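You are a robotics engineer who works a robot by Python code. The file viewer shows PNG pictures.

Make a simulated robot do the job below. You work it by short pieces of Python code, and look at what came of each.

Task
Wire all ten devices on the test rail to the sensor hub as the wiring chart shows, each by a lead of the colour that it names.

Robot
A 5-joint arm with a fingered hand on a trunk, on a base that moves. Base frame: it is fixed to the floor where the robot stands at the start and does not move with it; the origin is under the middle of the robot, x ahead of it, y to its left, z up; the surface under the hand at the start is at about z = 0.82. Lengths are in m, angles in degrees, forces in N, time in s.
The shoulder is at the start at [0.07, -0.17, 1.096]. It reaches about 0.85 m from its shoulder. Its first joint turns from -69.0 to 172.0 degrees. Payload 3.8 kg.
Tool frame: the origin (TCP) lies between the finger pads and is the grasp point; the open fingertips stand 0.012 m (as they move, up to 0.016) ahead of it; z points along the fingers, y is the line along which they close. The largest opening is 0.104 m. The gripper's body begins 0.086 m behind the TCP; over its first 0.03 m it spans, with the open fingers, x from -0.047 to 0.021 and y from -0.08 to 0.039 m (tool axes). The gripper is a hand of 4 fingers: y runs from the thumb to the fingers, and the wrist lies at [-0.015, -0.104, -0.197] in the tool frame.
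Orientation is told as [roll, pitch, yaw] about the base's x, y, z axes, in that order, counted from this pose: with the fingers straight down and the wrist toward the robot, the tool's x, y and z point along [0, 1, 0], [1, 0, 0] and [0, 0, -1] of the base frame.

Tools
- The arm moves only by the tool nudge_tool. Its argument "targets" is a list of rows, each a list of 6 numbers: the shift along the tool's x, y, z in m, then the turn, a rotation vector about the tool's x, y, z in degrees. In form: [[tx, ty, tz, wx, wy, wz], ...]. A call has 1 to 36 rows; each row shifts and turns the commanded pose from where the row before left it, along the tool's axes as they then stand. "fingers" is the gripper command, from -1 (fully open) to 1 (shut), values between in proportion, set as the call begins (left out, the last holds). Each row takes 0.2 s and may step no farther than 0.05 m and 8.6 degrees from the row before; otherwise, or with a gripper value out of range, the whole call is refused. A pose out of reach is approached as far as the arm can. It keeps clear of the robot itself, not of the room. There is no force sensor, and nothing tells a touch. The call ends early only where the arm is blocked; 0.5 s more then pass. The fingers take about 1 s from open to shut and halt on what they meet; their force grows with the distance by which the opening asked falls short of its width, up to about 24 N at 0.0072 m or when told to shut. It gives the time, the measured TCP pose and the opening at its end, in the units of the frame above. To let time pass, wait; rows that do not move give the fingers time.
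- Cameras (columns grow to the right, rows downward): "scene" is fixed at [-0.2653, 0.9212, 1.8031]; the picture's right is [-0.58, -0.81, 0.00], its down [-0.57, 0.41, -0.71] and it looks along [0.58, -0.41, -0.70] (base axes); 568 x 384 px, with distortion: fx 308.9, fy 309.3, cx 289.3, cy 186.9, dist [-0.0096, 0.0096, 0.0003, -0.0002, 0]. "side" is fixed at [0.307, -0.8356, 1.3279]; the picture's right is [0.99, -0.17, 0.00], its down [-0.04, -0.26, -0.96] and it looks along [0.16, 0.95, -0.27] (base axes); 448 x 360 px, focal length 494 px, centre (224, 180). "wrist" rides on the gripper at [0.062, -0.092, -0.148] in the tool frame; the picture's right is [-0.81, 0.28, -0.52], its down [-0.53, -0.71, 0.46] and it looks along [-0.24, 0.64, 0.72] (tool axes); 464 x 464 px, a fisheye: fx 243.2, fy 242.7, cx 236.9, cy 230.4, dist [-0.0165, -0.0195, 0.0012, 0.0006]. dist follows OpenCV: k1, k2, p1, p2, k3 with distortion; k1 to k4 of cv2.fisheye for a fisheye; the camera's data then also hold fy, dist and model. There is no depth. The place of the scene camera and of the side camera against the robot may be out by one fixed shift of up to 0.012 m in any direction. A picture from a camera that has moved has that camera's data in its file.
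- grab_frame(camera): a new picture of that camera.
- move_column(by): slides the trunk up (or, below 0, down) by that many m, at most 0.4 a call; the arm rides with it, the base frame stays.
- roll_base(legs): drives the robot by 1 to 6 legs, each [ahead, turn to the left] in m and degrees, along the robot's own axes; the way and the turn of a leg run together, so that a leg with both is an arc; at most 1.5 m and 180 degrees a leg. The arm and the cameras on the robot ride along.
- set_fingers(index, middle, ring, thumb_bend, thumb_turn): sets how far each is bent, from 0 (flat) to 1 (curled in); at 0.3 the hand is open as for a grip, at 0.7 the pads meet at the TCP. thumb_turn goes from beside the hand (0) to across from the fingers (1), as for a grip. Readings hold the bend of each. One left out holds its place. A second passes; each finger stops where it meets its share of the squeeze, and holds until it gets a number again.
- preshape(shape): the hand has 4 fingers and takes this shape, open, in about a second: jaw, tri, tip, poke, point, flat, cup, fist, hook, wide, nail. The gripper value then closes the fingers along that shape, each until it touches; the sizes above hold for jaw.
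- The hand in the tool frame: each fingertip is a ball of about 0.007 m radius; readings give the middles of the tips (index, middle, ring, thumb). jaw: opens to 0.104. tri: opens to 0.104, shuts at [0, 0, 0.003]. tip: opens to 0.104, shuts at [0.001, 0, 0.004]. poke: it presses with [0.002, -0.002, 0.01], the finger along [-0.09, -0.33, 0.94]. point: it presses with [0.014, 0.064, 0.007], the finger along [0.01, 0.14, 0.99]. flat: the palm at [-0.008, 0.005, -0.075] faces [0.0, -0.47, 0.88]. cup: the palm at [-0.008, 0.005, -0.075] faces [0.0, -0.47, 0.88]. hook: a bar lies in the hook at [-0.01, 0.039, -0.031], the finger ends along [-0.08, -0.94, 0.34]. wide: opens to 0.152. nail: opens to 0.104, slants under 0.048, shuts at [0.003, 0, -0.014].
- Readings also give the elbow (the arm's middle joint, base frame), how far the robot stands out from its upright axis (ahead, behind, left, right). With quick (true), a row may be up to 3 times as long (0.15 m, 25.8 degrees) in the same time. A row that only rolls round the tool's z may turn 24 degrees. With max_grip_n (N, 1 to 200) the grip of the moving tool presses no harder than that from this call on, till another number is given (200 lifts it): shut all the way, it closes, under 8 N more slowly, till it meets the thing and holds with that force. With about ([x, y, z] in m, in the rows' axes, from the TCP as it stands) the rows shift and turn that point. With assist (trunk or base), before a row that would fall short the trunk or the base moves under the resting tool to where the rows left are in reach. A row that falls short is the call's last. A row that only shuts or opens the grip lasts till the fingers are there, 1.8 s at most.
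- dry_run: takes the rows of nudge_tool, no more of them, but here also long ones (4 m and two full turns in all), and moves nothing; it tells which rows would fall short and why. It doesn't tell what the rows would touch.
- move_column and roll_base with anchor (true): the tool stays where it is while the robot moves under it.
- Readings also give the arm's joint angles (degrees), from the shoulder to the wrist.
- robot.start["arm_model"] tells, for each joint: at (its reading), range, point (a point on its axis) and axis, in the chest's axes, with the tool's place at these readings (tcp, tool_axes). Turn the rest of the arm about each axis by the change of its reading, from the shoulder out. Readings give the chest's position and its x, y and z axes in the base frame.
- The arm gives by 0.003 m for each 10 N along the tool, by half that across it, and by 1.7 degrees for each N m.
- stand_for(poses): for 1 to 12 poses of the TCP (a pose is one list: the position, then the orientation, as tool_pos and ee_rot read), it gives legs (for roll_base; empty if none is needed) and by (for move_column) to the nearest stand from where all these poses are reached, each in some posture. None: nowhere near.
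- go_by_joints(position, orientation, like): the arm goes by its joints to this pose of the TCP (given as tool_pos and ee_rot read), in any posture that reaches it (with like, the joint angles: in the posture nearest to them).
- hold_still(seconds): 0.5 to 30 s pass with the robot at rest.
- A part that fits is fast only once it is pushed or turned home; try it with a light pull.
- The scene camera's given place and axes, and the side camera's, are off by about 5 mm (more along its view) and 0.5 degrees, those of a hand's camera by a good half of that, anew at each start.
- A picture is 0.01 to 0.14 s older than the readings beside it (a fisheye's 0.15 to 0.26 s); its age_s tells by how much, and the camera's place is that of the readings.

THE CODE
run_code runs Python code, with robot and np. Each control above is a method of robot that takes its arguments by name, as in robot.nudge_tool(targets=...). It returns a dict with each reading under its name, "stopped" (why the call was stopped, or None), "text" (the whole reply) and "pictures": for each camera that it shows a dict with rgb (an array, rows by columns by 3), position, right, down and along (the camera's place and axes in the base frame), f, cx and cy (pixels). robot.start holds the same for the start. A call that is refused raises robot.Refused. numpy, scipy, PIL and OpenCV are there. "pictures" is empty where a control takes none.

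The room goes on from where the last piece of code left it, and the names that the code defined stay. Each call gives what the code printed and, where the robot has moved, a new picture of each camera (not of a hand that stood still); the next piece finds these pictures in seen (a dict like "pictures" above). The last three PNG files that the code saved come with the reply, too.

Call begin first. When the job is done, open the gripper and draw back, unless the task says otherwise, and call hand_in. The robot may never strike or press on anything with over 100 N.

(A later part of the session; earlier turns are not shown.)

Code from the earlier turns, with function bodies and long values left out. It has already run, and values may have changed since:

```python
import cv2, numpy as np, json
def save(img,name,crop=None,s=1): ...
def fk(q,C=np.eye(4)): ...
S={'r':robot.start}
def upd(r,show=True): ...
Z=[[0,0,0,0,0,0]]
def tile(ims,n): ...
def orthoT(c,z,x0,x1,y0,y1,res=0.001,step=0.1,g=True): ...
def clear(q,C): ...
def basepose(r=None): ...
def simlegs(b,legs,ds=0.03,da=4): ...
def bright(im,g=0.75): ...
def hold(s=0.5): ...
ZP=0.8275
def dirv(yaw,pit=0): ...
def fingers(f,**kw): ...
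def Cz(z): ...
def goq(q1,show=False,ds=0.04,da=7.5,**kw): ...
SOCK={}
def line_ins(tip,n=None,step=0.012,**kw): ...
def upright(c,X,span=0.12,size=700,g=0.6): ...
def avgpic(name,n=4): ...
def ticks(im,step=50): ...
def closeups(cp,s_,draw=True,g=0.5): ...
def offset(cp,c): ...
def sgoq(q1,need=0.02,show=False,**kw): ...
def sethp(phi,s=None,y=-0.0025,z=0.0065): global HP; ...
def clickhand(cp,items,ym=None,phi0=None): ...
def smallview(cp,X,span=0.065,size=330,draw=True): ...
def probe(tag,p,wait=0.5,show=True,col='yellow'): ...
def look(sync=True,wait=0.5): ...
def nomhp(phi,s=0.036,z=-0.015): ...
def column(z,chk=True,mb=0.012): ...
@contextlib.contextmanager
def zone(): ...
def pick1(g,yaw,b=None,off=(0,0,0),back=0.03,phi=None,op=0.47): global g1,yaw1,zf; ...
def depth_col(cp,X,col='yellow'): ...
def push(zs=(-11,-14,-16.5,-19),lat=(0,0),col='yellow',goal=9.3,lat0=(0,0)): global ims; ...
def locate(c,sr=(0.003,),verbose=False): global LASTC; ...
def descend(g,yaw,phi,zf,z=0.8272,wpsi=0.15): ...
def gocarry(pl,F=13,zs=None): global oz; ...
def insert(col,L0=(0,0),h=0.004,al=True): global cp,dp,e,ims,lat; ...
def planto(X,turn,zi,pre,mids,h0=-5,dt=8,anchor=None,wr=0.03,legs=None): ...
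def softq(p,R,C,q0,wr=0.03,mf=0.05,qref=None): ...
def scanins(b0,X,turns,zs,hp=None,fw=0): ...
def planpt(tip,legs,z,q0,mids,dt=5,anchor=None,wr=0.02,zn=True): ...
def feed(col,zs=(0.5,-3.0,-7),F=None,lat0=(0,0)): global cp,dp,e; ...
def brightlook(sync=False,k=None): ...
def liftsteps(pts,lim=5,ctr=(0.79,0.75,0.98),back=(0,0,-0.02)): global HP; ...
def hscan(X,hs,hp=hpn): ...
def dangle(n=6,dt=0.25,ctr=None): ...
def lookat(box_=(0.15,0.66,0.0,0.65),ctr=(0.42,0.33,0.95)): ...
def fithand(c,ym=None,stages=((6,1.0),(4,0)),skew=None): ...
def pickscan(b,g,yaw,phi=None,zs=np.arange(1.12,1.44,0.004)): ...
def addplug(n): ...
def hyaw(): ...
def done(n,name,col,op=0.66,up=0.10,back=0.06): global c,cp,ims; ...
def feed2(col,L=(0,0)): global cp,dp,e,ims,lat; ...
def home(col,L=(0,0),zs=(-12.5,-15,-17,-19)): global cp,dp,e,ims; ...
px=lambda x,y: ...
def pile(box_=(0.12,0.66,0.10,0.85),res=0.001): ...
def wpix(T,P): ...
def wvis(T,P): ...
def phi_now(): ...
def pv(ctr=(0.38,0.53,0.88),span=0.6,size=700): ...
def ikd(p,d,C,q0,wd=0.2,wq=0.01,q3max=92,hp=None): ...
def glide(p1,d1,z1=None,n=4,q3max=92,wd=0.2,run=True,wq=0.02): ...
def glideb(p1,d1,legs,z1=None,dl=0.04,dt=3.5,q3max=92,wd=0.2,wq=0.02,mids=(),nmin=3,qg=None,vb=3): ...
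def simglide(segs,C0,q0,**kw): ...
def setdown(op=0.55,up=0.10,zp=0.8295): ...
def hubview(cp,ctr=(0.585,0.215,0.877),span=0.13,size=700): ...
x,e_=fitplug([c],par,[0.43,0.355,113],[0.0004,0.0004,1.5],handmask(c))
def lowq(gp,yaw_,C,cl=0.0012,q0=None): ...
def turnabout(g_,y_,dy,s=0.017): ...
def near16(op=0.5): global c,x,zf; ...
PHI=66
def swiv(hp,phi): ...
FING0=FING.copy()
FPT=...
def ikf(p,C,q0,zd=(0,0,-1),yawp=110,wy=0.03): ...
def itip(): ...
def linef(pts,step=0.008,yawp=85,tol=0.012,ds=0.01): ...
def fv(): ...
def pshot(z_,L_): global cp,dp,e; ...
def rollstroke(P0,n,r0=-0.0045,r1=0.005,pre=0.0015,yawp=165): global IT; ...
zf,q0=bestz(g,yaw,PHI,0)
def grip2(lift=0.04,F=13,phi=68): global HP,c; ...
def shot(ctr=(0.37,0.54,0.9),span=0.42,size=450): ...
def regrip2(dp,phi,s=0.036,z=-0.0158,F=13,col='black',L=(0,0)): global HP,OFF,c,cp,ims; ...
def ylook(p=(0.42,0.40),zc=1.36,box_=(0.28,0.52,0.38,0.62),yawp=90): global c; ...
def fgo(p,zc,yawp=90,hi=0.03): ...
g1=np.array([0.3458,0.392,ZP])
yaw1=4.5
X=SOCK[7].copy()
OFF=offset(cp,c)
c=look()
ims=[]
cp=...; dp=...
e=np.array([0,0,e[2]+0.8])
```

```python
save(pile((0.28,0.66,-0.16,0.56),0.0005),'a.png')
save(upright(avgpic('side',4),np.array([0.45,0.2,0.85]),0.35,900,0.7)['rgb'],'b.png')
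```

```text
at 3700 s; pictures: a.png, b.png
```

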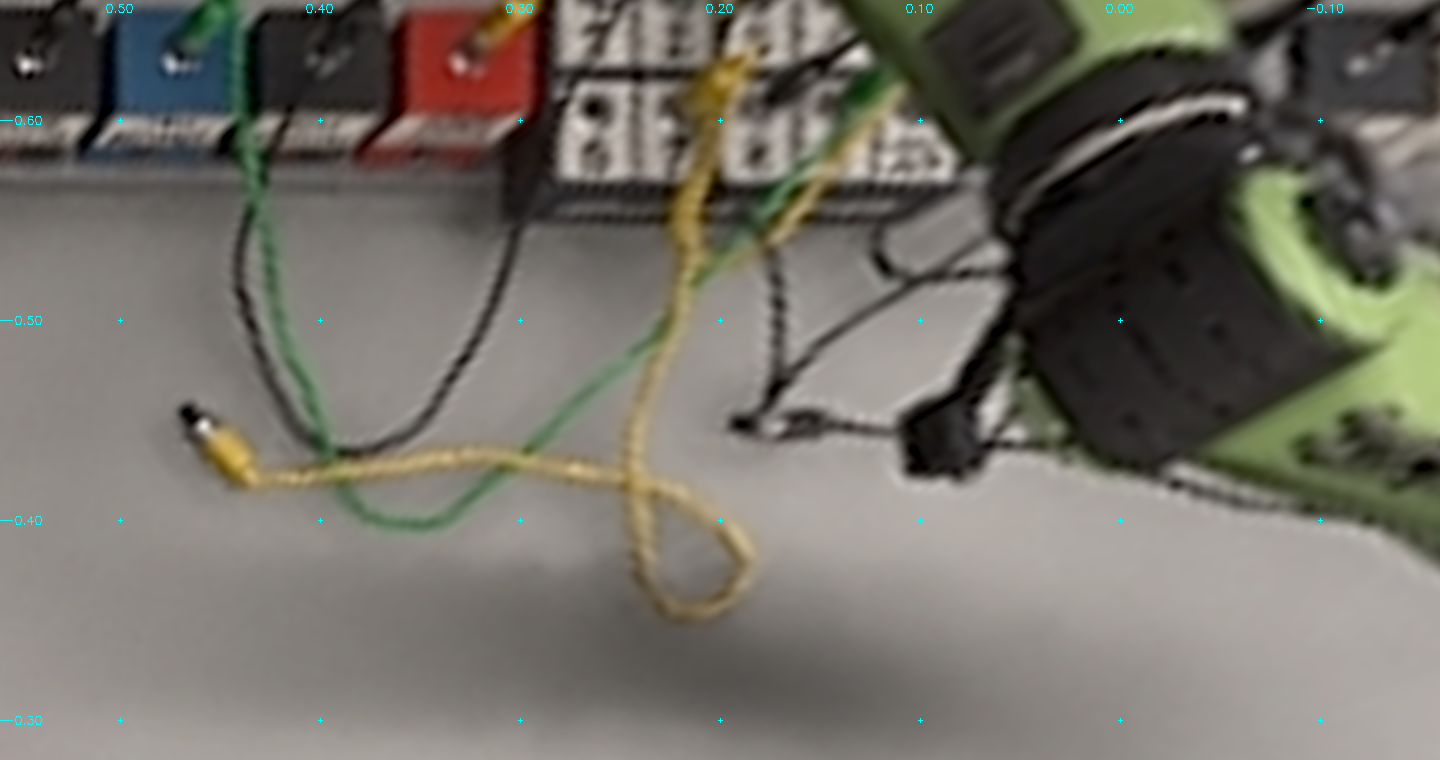

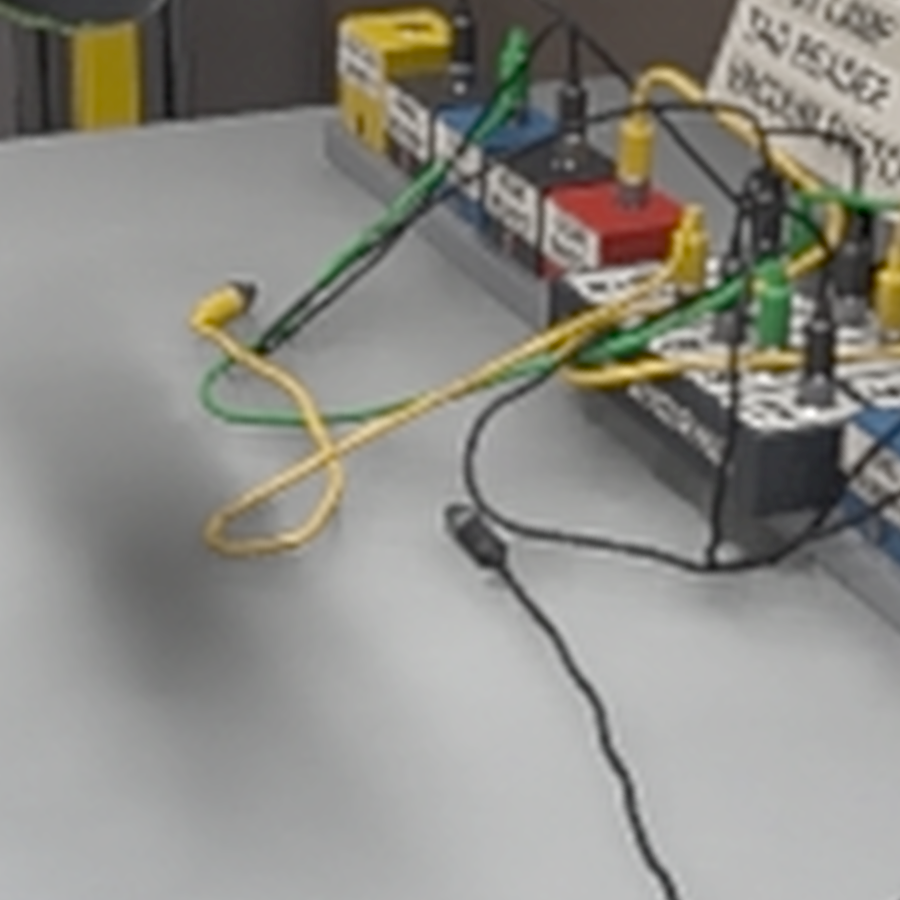

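```python
column(1.46,False)
upd(robot.preshape(shape='point'),False); FING=FPT; hold(0.5); IT=np.array(S['r']['fingertips'][0]); print(IT)
for z_ in (1.30,1.34,1.38):
    out=[]
    for p_ in ((0.459,0.118,0.829),(0.37,0.085,0.829)):
        q,cs=ikf(np.array(p_),Cz(z_),np.array([-30,50,90,-60,120.]),yawp=90); T=fk(q,Cz(z_)); cl=clear(q,Cz(z_)); out.append((q.round(0).tolist(),round(cs,1),round(float(np.degrees(np.arctan2(T[1,0],T[0,0])))),round(float(cl['b'][0]),3),round(float(cl['a'][0]),3)))
    print(z_,out)
```

```text
[0.0137 0.063  0.    ]
1.3 [([-62.0, 73.0, 100.0, -63.0, 147.0], np.float64(25.3), 94, 0.065, 0.112), ([-62.0, 67.0, 116.0, -79.0, 146.0], np.float64(14.3), 89, 0.069, 0.125)]
1.34 [([-62.0, 72.0, 93.0, -46.0, 140.0], np.float64(3.7), 102, 0.075, 0.142), ([-62.0, 65.0, 110.0, -66.0, 140.0], np.float64(1.9), 94, 0.077, 0.147)]
1.38 [([-55.0, 64.0, 82.0, -31.0, 122.0], np.float64(0.2), 111, 0.08, 0.158), ([-56.0, 57.0, 102.0, -58.0, 129.0], np.float64(0.0), 97, 0.08, 0.158)]
at 3706 s; pictures: scene, wrist, side
```

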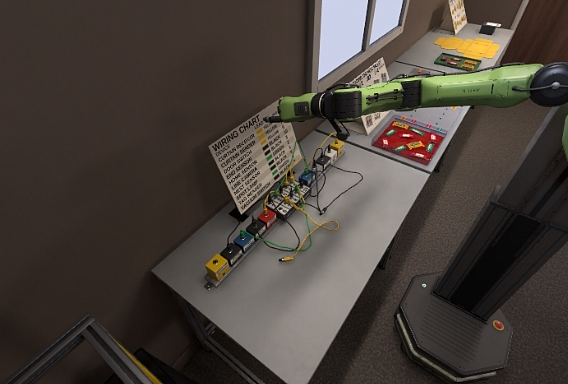

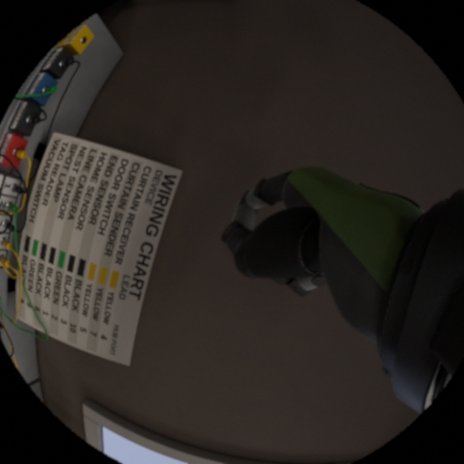

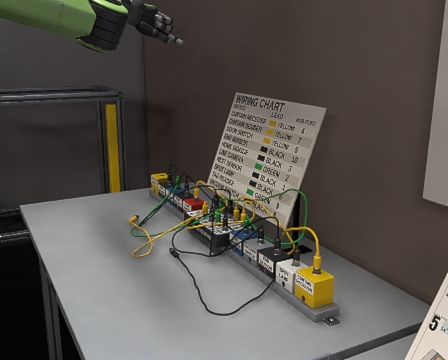

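```python
column(1.48,False)
q,cs=ikf(np.array([0.43,0.06,0.829]),Cz(1.38),np.array([-55,62,88,-40,124.]),yawp=100); print(q.round(0),cs)
with zone(): sgoq(q,0.05)
c=look(); cp=locate(c); print(itip())
im=bright(orthoT(cp,0.825,0.34,0.54,0.04,0.24,0.00025),0.55); save(ticks(im.copy()),'a.png')
```

```text
[-62.  63.  92. -44. 135.] 0.0020677205606058203
[0.4303 0.0602 0.9295]
at 3711 s; pictures: scene, wrist, side, a.png
```

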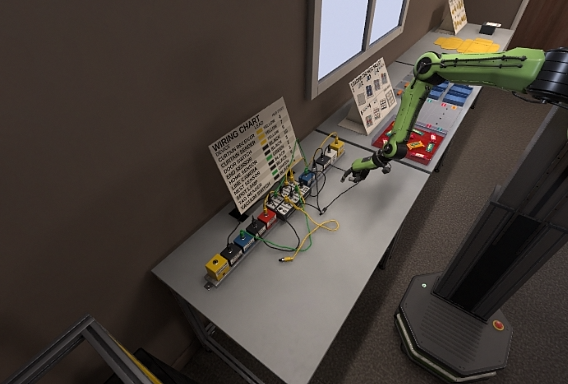

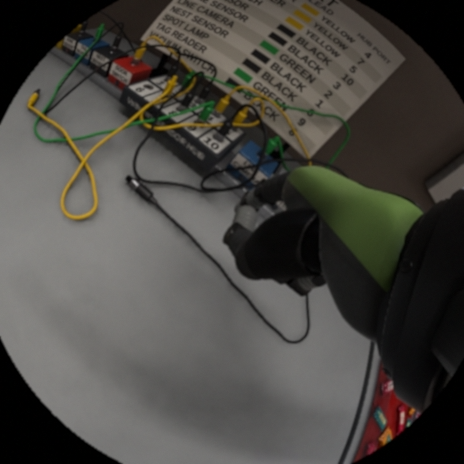

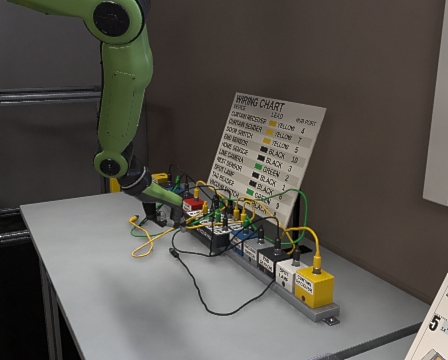

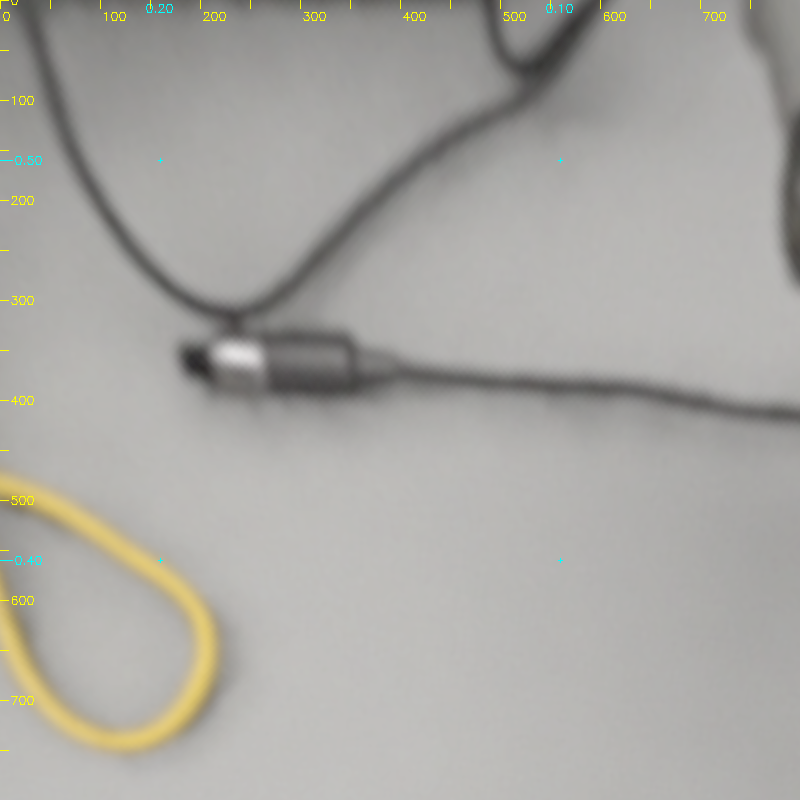

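```python
fgo((0.459,0.118),1.385,yawp=105)
linef([[0.44,0.113,0.8285],[0.365,0.085,0.8285]],yawp=100,step=0.006); hold(0.5)
linef([[0.369,0.086,0.8285]],yawp=100)
column(1.47,False); q,cs=ikf(np.array([0.40,0.05,0.829]),Cz(1.39),S['q'],yawp=100); goq(q,ds=0.02); c=look(); cp=locate(c)
im=bright(orthoT(cp,0.826,0.30,0.50,0.02,0.22,0.00025),0.55); save(ticks(im.copy()),'a.png')
```

```text
[-53.  62.  81. -30. 119.] clr 0.087
tip [0.4605 0.1172 0.8293]
at 3723 s; pictures: scene, wrist, side, a.png
```

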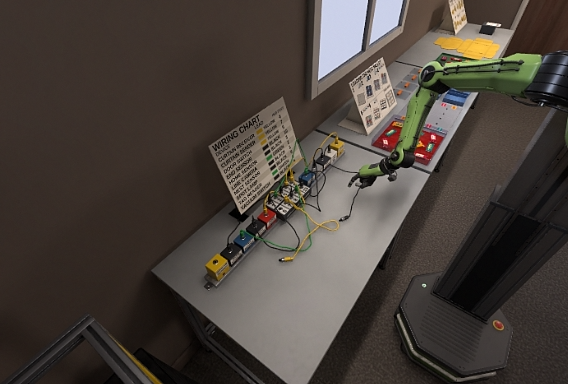

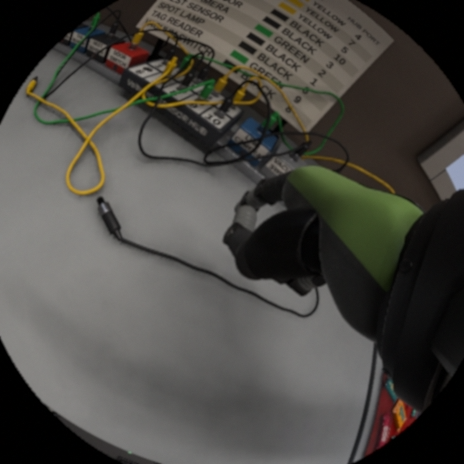

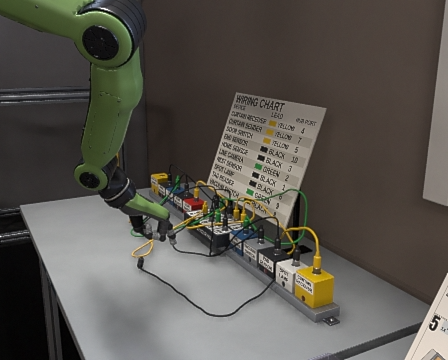

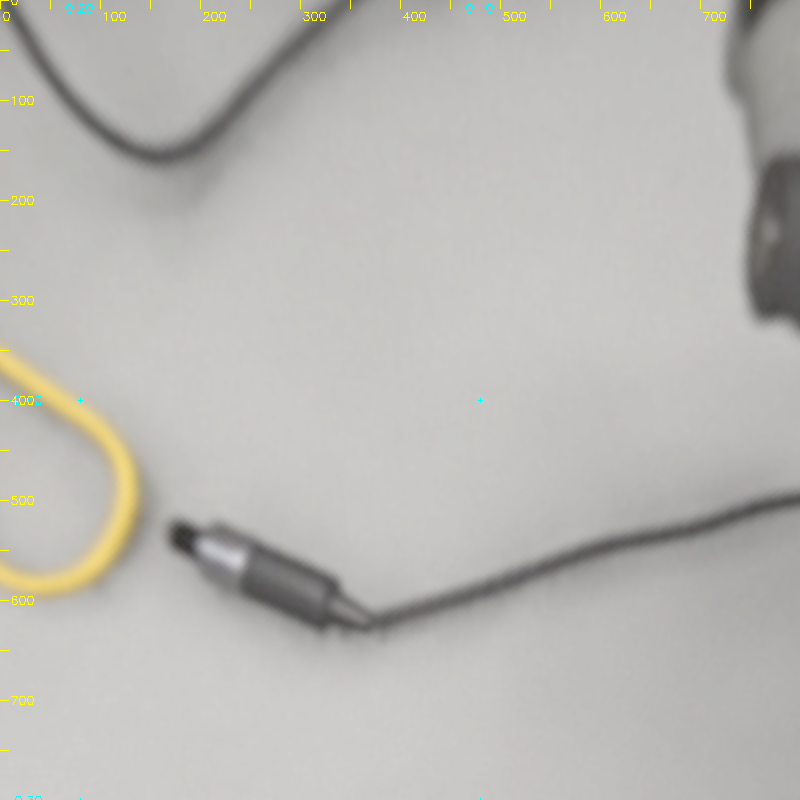

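```python
column(1.48,False); FING=FING0; upd(robot.preshape(shape='nail'),False); fingers(0.5)
g=np.array([0.3534,0.147,ZP]); yaw=66; b0=basepose(); X=SOCK[6].copy()
for fw in (0,0.02,0.04):
    for tn in (0,-3):
        b_=simlegs(b0,[[fw,0],[0,tn]])[-1]; pickscan(b_,g,yaw)
        for ph in (68,76): scanins(b_,X,(0,),(1.06,),hp=nomhp(ph,0.036,-0.013))
```

```text
open 0.0253 tips [[0.002, 0.019, -0.0141], [-0.0089, -0.0046, -0.048]] [0.0018, -0.0192, -0.0146]
[-0.22 -0.07 90.  ] z 1.352 psi 0.2 [-40.  52.  94. -64. 154.] jm 18
0 1.06 h -37 dh -1.5 [ 12.  73.  71. -73.   2.] f 0.0030 plugDOOR b 0.036 a 0.082
0 1.06 h -30 dh -3.3 [ -3.  79.  76. -68.  11.] f 0.0064 plug7 b 0.034 a 0.093
[-0.22 -0.07 87.  ] z 1.340 psi -0.1 [-37.  52.  97. -67. 149.] jm 23
0 1.06 h -31 dh -1.9 [ 13.  71.  75. -69.  -2.] f 0.0065 plug7 b 0.040 a 0.072
0 1.06 h -23 dh -4.3 [ -5.  80.  80. -61.  11.] f 0.0012 plug7 b 0.034 a 0.093
[-0.22 -0.05 90.  ] z 1.344 psi -0.1 [-45.  55.  97. -64. 159.] jm 13
0 1.06 h -42 dh -1.4 [ 11.  73.  71. -77.   4.] f 0.0017 plugDOOR b 0.033 a 0.085
0 1.06 h -36 dh nan [ -3.  79.  76. -74.  11.] f 0.0039 plugDOOR b 0.032 a 0.093
[-0.22 -0.05 87.  ] z 1.336 psi -0.2 [-42.  55.  99. -66. 154.] jm 18
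0 1.06 h -36 dh -1.7 [ 12.  72.  75. -73.   1.] f 0.0036 plugDOOR b 0.037 a 0.077
0 1.06 h -29 dh -3.6 [ -5.  80.  80. -67.  11.] f 0.0043 plug7 b 0.034 a 0.093
[-0.22 -0.03 90.  ] z 1.332 psi -0.6 [-52.  59. 101. -64. 166.] jm 6
0 1.06 h -48 dh -1.2 [ 10.  74.  71. -81.   7.] f 0.0029 plugDOOR b 0.030 a 0.088
0 1.06 h -42 dh -2.7 [ -3.  79.  75. -78.  12.] f 0.0017 plugDOOR b 0.027 a 0.093
[-0.22 -0.03 87.  ] z 1.332 psi 0.0 [-47.  58. 101. -64. 160.] jm 12
0 1.06 h -41 dh -1.5 [ 10.  73.  75. -77.   4.] f 0.0019 plugDOOR b 0.034 a 0.081
0 1.06 h -35 dh -3.2 [ -4.  79.  80. -73.  12.] f 0.0048 plugDOOR b 0.033 a 0.093
at 3727 s; pictures: scene, wrist, side
```

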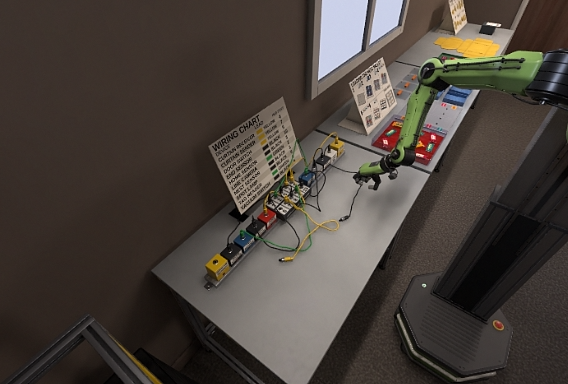

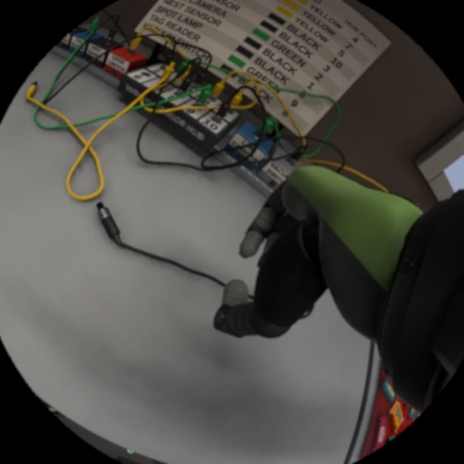

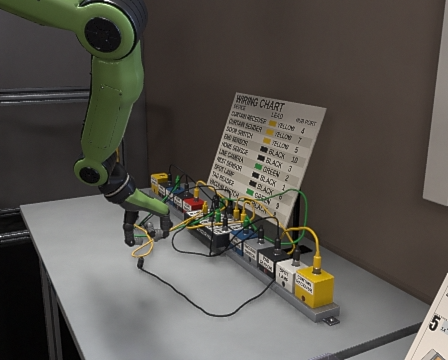

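```python
pick1(g,yaw,None,op=0.45,back=0.035)
```

```text
open 0.0291 tips [[0.0023, 0.0225, -0.0141], [-0.009, -0.0044, -0.0459]] [0.0018, -0.0213, -0.0156]
z 1.352 psi 0.2 [-40.  52.  94. -64. 154.]
plug [ 0.3526  0.1448 65.05  ] rms 7.4
shift [-0.8 -2.2  0. ] -1.0 hover q [-48.  54.  98. -61. 161.] pick q [-40.  52.  95. -65. 154.] [-0. -0.  0.] {'f': -0.0, 'b': 0.043, 'a': 0.119, 's': 0.223}
at 3731 s; pictures: scene, wrist, side, p.png
```

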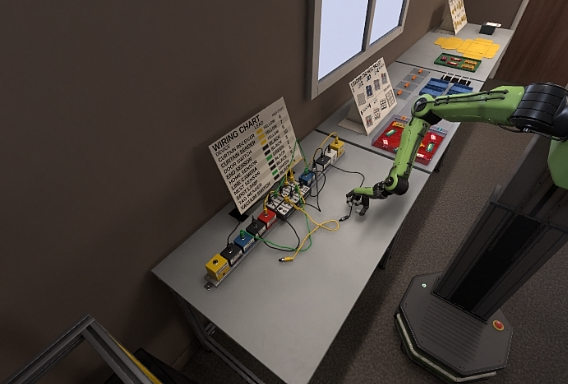

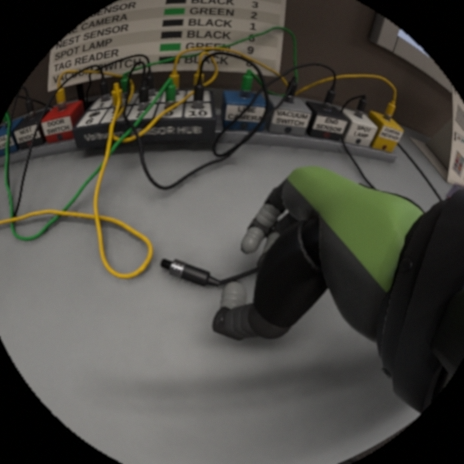

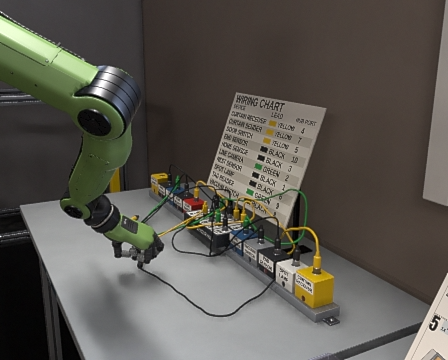

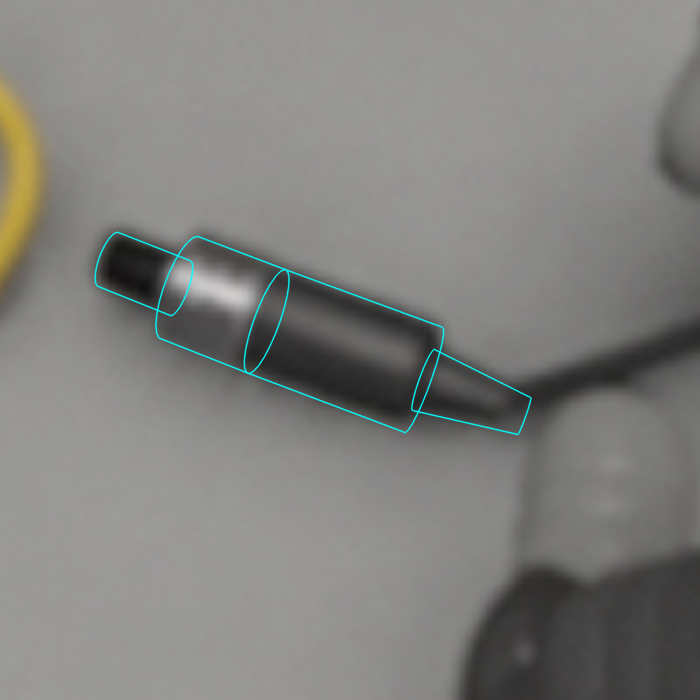

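```python
near16(0.47)
if np.linalg.norm(x[:2]-g1[:2])<0.003: g1=np.array([(x[0]+g1[0])/2,(x[1]+g1[1])/2,ZP])
descend(g1-0.0005*dirv(yaw1),yaw1,PHI,zf,z=0.8287)
grip2(0.05)
```

```text
open 0.0282 tips [[0.0014, 0.0208, -0.0141], [-0.009, -0.0044, -0.0459]] [0.0018, -0.0213, -0.0156]
z 1.352 psi 0.0 [-40.  52.  95. -65. 154.]
[-0. -0.  0.]
[ 0.353   0.1444 66.4271] 8.562198947519558
e [-0.1 -0.   0. ]
stopped None tips [0.8288 0.8296] lag [ 0.9 -0.7  1.5]
open 0.0097 tips [[0.0031, 0.0106, -0.0129], [-0.008, -0.0033, -0.0505]] [0.0033, -0.0151, -0.0148]
0.0088
hand fit tip [ 0.0336 -0.0023  0.0024] phi 63.7 skew 0.0 pinch at s=0.0363 y=-0.0023 z=-0.0137 rms 8.1 tips z -0.0129 -0.0149 sep 0.0235
0.0076 [[0.0028, 0.0095, -0.0129], [-0.0087, -0.0023, -0.059], [-0.0249, -0.0044, -0.0657], [0.0027, -0.014, -0.0149]]
at 3743 s; pictures: scene, wrist, side, p.png, a.png
```

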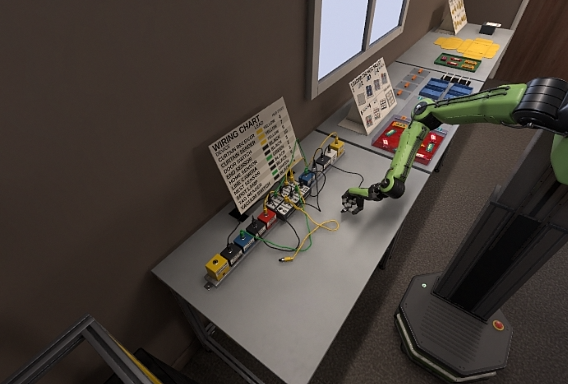

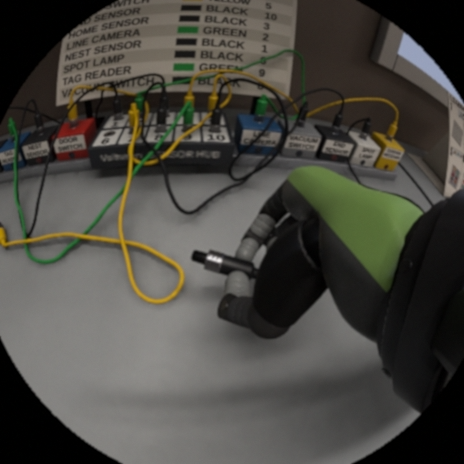

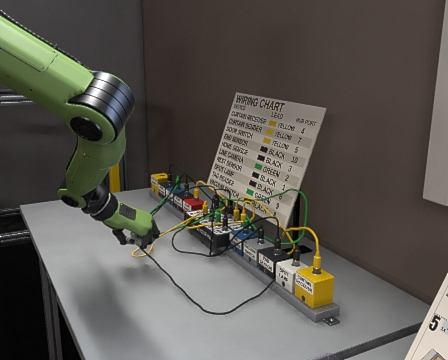

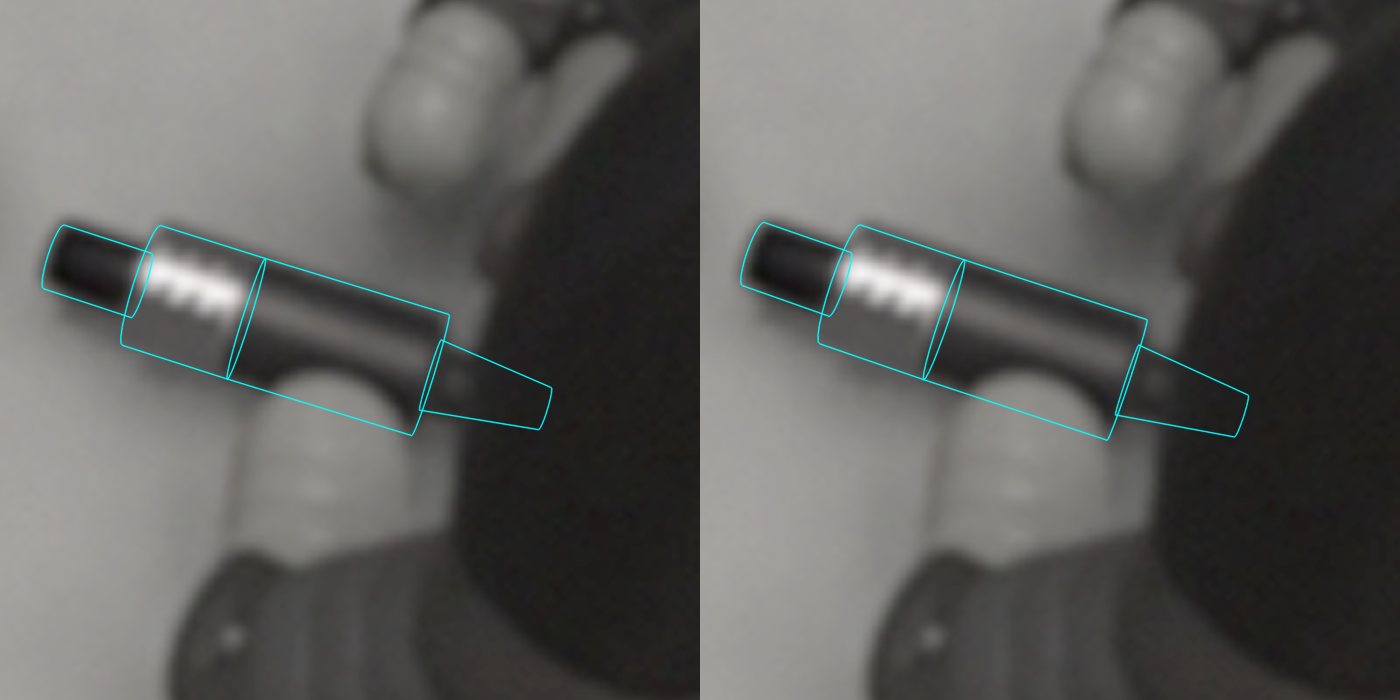

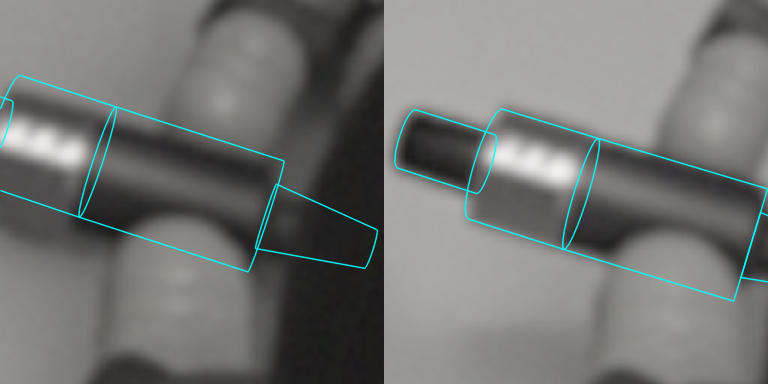

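```python
sethp(66,0.036,-0.002,-0.013)
scanins(basepose(),X,(-6,-4.5,-3,-1.5,0),(1.06,))
pl=planto(X,-3.5,1.06,(-0.08,-0.01,0.075),[np.array([0.41,0.18,0.97])],h0=-32,dt=3.6,wr=0.02,anchor=SOCK['SPOT']+[0,0,0.047])
```

```text
-6 1.06 h -27 dh -1.9 [ 19.  66.  76. -66.  -9.] f 0.0058 plug7 b 0.043 a 0.054
-4.5 1.06 h -30 dh -1.7 [ 18.  68.  75. -68.  -6.] f 0.0066 railL b 0.041 a 0.061
-3 1.06 h -33 dh -1.6 [ 16.  69.  73. -70.  -4.] f 0.0052 plugDOOR b 0.039 a 0.067
-1.5 1.06 h -35 dh -1.4 [ 15.  70.  72. -72.  -1.] f 0.0031 plugDOOR b 0.037 a 0.073
0 1.06 h -38 dh -1.2 [ 15.  71.  70. -74.   1.] f 0.0015 plugDOOR b 0.035 a 0.078
h [-31.6865] [ 17.  69.  74. -69.  -4.]
end q [ 23.  71.  93. -96.  -8.] [0.509 0.279 0.98 ]
0 [ 0.  -3.5] z 1.36 [-39.  57. 100. -72. 143.] [0.36 0.17 0.91] [0.37 0.14 0.86] rot 5 d [ 0.3  0.9 -0.1] clr 0.041
1 [0 0] z 1.31 [-34.  63. 106. -87. 119.] [0.39 0.17 0.93] [0.39 0.17 0.88] rot 13 d [ 0.2  0.9 -0.4] clr 0.050
2 [0 0] z 1.26 [-29.  70. 108. -96.  92.] [0.41 0.19 0.95] [0.41 0.19 0.9 ] rot 23 d [ 0.1  0.7 -0.7] clr 0.064
3 [0 0] z 1.21 [-23.  75. 107. -97.  65.] [0.44 0.22 0.97] [0.44 0.22 0.92] rot 29 d [ 0.1  0.5 -0.9] clr 0.082
4 [0 0] z 1.16 [-11.  75. 103. -97.  43.] [0.47 0.24 0.98] [0.47 0.24 0.93] rot 24 d [ 0.1  0.3 -1. ] clr 0.076
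5 [0 0] z 1.11 [  1.  74.  99. -97.  23.] [0.49 0.26 0.99] [0.49 0.26 0.94] rot 15 d [ 0.1  0.2 -1. ] clr 0.056
6 [0 0] z 1.06 [ 15.  72.  95. -96.   3.] [0.5  0.27 1.  ] [0.5  0.27 0.95] rot 5 d [ 0.   0.1 -1. ] clr 0.042
steps 7 worst 0.041 last 0.037 dq [  8.  -2.  -2.   0. -11.] box [0.36 0.14 0.86] [0.5  0.27 1.  ]
max dist to anchor 0.420
at 3743 s; pictures: none, as the robot has not moved
```

```python
column(S['C'][2,3]+0.03,False)
pl=planto(X,-4,1.06,(-0.08,-0.01,0.08),[np.array([0.40,0.17,1.02])],h0=-32,dt=4.1,wr=0.02,anchor=SOCK['SPOT']+[0,0,0.047])
if pl['worst']>0.025:
    gocarry(pl)
    c=look(); cp=locate(c); s_=avgpic('side',6); vs,ims_=closeups(cp,s_); save(tile(ims_,2),'a.png'); print(S['r']['opening'],S['r']['fingertips'])
    ctr=np.array([0.54,0.2,0.91]); sc=avgpic('scene',3)
    save(np.hstack([upright(cp,ctr,0.34,620,0.5)['rgb'],upright(s_,np.array([0.54,0.08,0.9]),0.36,620,0.7)['rgb'],upright(sc,np.array([0.54,0.1,0.9]),0.5,620,0.7)['rgb']]),'b.png')
```

```text
h [-30.9083] [ 17.  68.  74. -69.  -5.]
end q [ 24.  70.  93. -95. -10.] [0.51  0.279 0.985]
0 [ 0. -4.] z 1.39 [-39.  57. 100. -72. 145.] [0.36 0.17 0.94] [0.37 0.13 0.89] rot 4 d [ 0.3  0.9 -0.1] clr 0.073
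1 [0 0] z 1.34 [-35.  63. 108. -87. 123.] [0.38 0.17 0.96] [0.38 0.17 0.91] rot 13 d [ 0.2  0.9 -0.3] clr 0.082
2 [0 0] z 1.30 [-32.  71. 111. -96.  99.] [0.4  0.18 0.98] [0.4  0.18 0.94] rot 24 d [ 0.1  0.8 -0.6] clr 0.098
3 [0 0] z 1.25 [-28.  78. 112. -98.  72.] [0.43 0.21 1.01] [0.43 0.21 0.96] rot 36 d [ 0.1  0.5 -0.9] clr 0.115
4 [0 0] z 1.20 [-19.  78. 108. -98.  52.] [0.45 0.23 1.01] [0.45 0.23 0.96] rot 32 d [ 0.1  0.3 -0.9] clr 0.092
5 [0 0] z 1.15 [ -7.  77. 104. -98.  35.] [0.47 0.25 1.01] [0.47 0.25 0.97] rot 24 d [ 0.1  0.2 -1. ] clr 0.071
6 [0 0] z 1.11 [  5.  75. 100. -97.  18.] [0.49 0.26 1.01] [0.49 0.26 0.97] rot 15 d [ 0.1  0.1 -1. ] clr 0.055
7 [0 0] z 1.06 [ 17.  72.  96. -96.  -0.] [0.5  0.27 1.01] [0.5  0.27 0.96] rot 5 d [ 0.  0. -1.] clr 0.042
steps 8 worst 0.042 last 0.038 dq [  7.  -2.  -2.   0. -10.] box [0.36 0.13 0.89] [0.5  0.27 1.01]
max dist to anchor 0.421
t 3763.5 stop None tcp [0.5015 0.2719 0.9654] open 0.0078 q [ 16.9  72.2  96.2 -96.2   0.3] chest [-0.2213 -0.0691  1.0607] hd 85.97
hand fit tip [ 0.0341 -0.0023  0.0013] phi 66.3 skew 0.0 pinch at s=0.0362 y=-0.0023 z=-0.0133 rms 8.4 tips z -0.0129 -0.0149 sep 0.0235
z 1.00 h -33 dh 0.2 [ 27.  69.  75. -74. -14.] f 0.005 plugDOOR b 0.039 a 0.018 s 0.266 side 0.014
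z 1.03 h -32 dh -0.7 [ 22.  68.  75. -71.  -9.] f 0.005 plugDOOR b 0.039 a 0.040 s 0.265 side 0.014
z 1.06 h -31 dh -1.8 [ 17.  68.  74. -68.  -5.] f 0.006 plugDOOR b 0.040 a 0.064 s 0.265 side 0.013
z 1.09 h -28 dh -3.0 [ 12.  68.  74. -64.  -1.] f 0.006 plug7 b 0.042 a 0.088 s 0.264 side 0.013
z 1.12 h -24 dh -4.8 [  6.  69.  74. -58.   3.] f 0.004 plug7 b 0.044 a 0.115 s 0.265 side 0.012
0.0078 [[0.0028, 0.0095, -0.0129], [-0.0087, -0.0012, -0.0588], [-0.0249, -0.0044, -0.0657], [0.0027, -0.014, -0.0149]]
at 3765 s; pictures: scene, wrist, side, h.png, a.png, b.png
```

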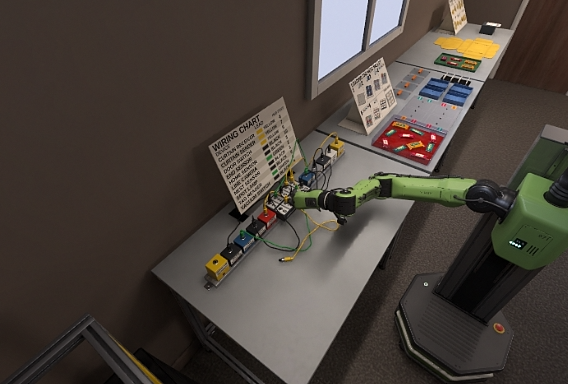

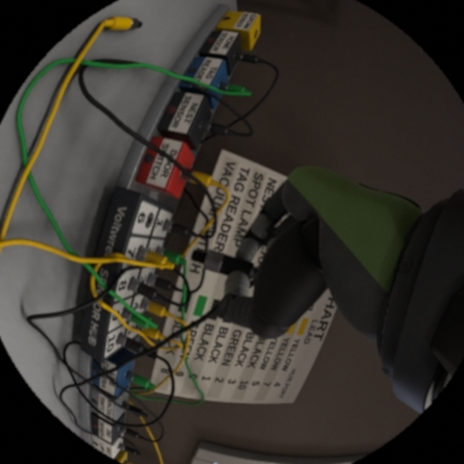

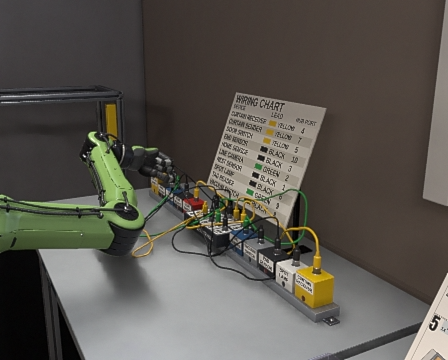

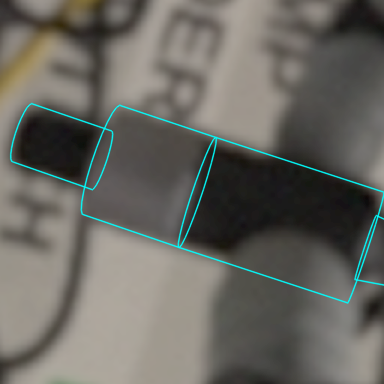

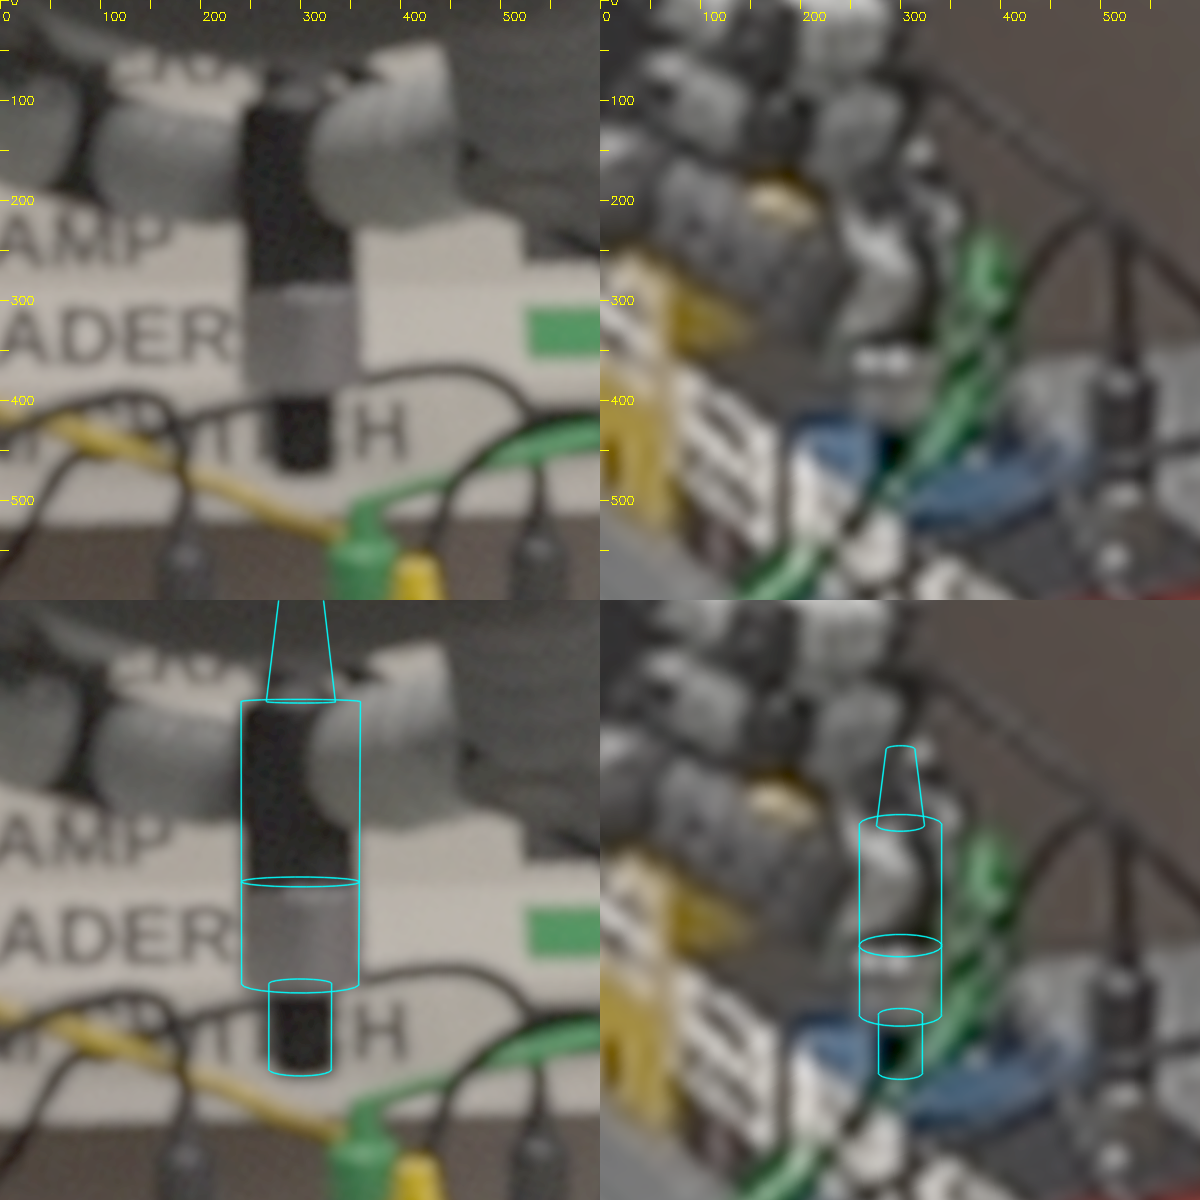

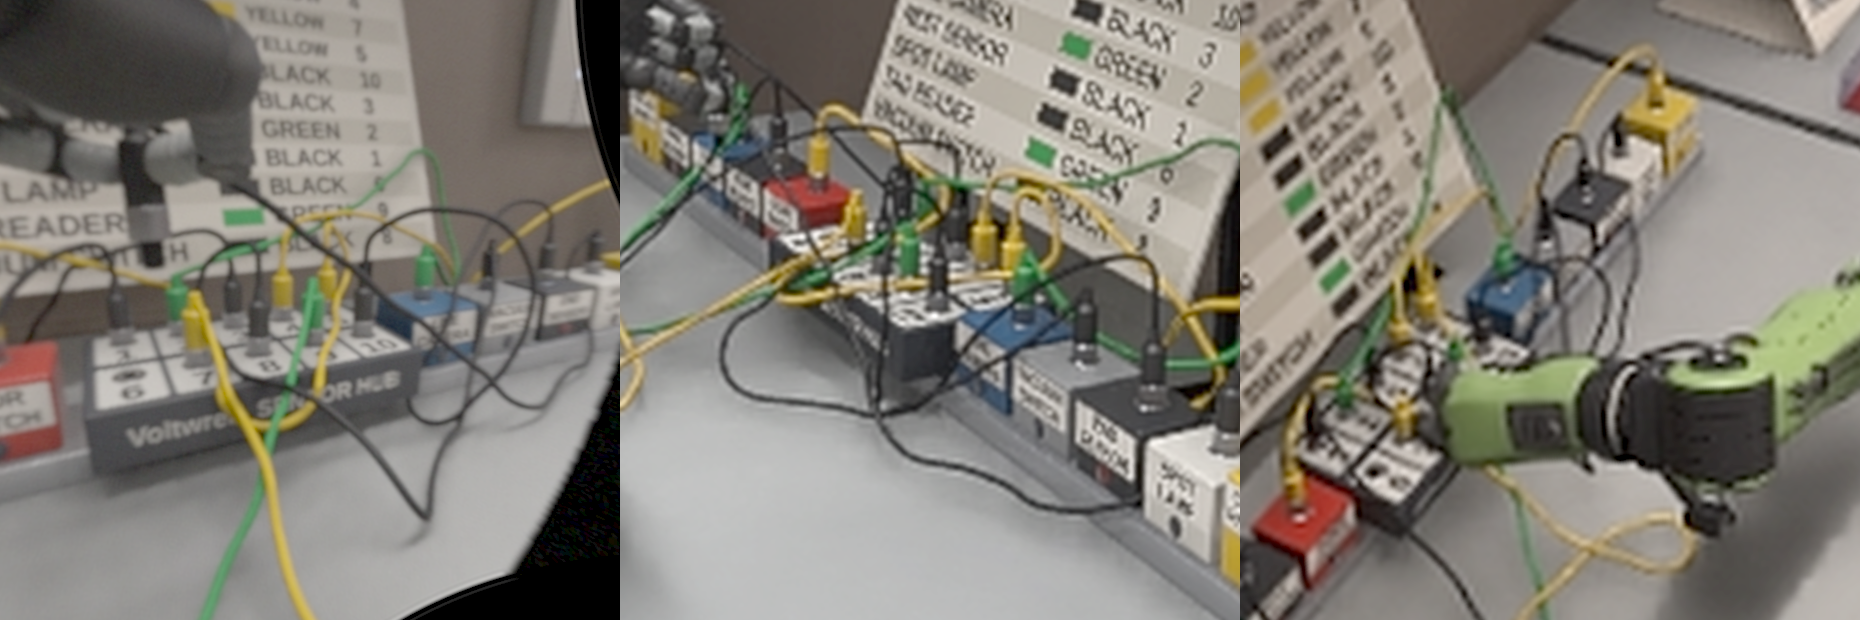

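```python
HP=clickhand(cp,[(vs[0],np.array([303,474]),(297,190),0.0003),(vs[1],np.array([293,472]),(295,240),0.0007)],phi0=66); OFF=offset(cp,c)
line_ins(X+[-0.03,-0.003,0.068]-OFF); line_ins(X+[0,0,0.05]-OFF); line_ins(X+[0,0,0.022]-OFF)
c=look(); cp=locate(c); s_=avgpic('side',6); sc=avgpic('scene',4); ctr=X+[0,0,0.02]
save(np.hstack([upright(cp,ctr,0.17,620,0.5)['rgb'],upright(s_,ctr+[0,-0.05,0],0.22,620,0.7)['rgb'],upright(sc,ctr,0.25,620,0.7)['rgb']]),'b.png')
vs,ims_=closeups(cp,s_); save(tile(ims_,2),'a.png'); print(S['r']['opening'],S['r']['fingertips'])
```

```text
tip [ 0.0348 -0.0032  0.0006] phi 66.2 skew -1.4 pinch at s=0.0369 y=-0.0023 z=-0.0143 res [-0.1 -0.1  0.1  0.1  0.3 -0.1 -0.1 -0.6  0.   0. ]
0.0069 [[0.0037, 0.0111, -0.0129], [-0.0087, -0.0012, -0.0588], [-0.0249, -0.0044, -0.0657], [0.0027, -0.014, -0.0149]]
at 3769 s; pictures: scene, wrist, side, b.png, a.png
```

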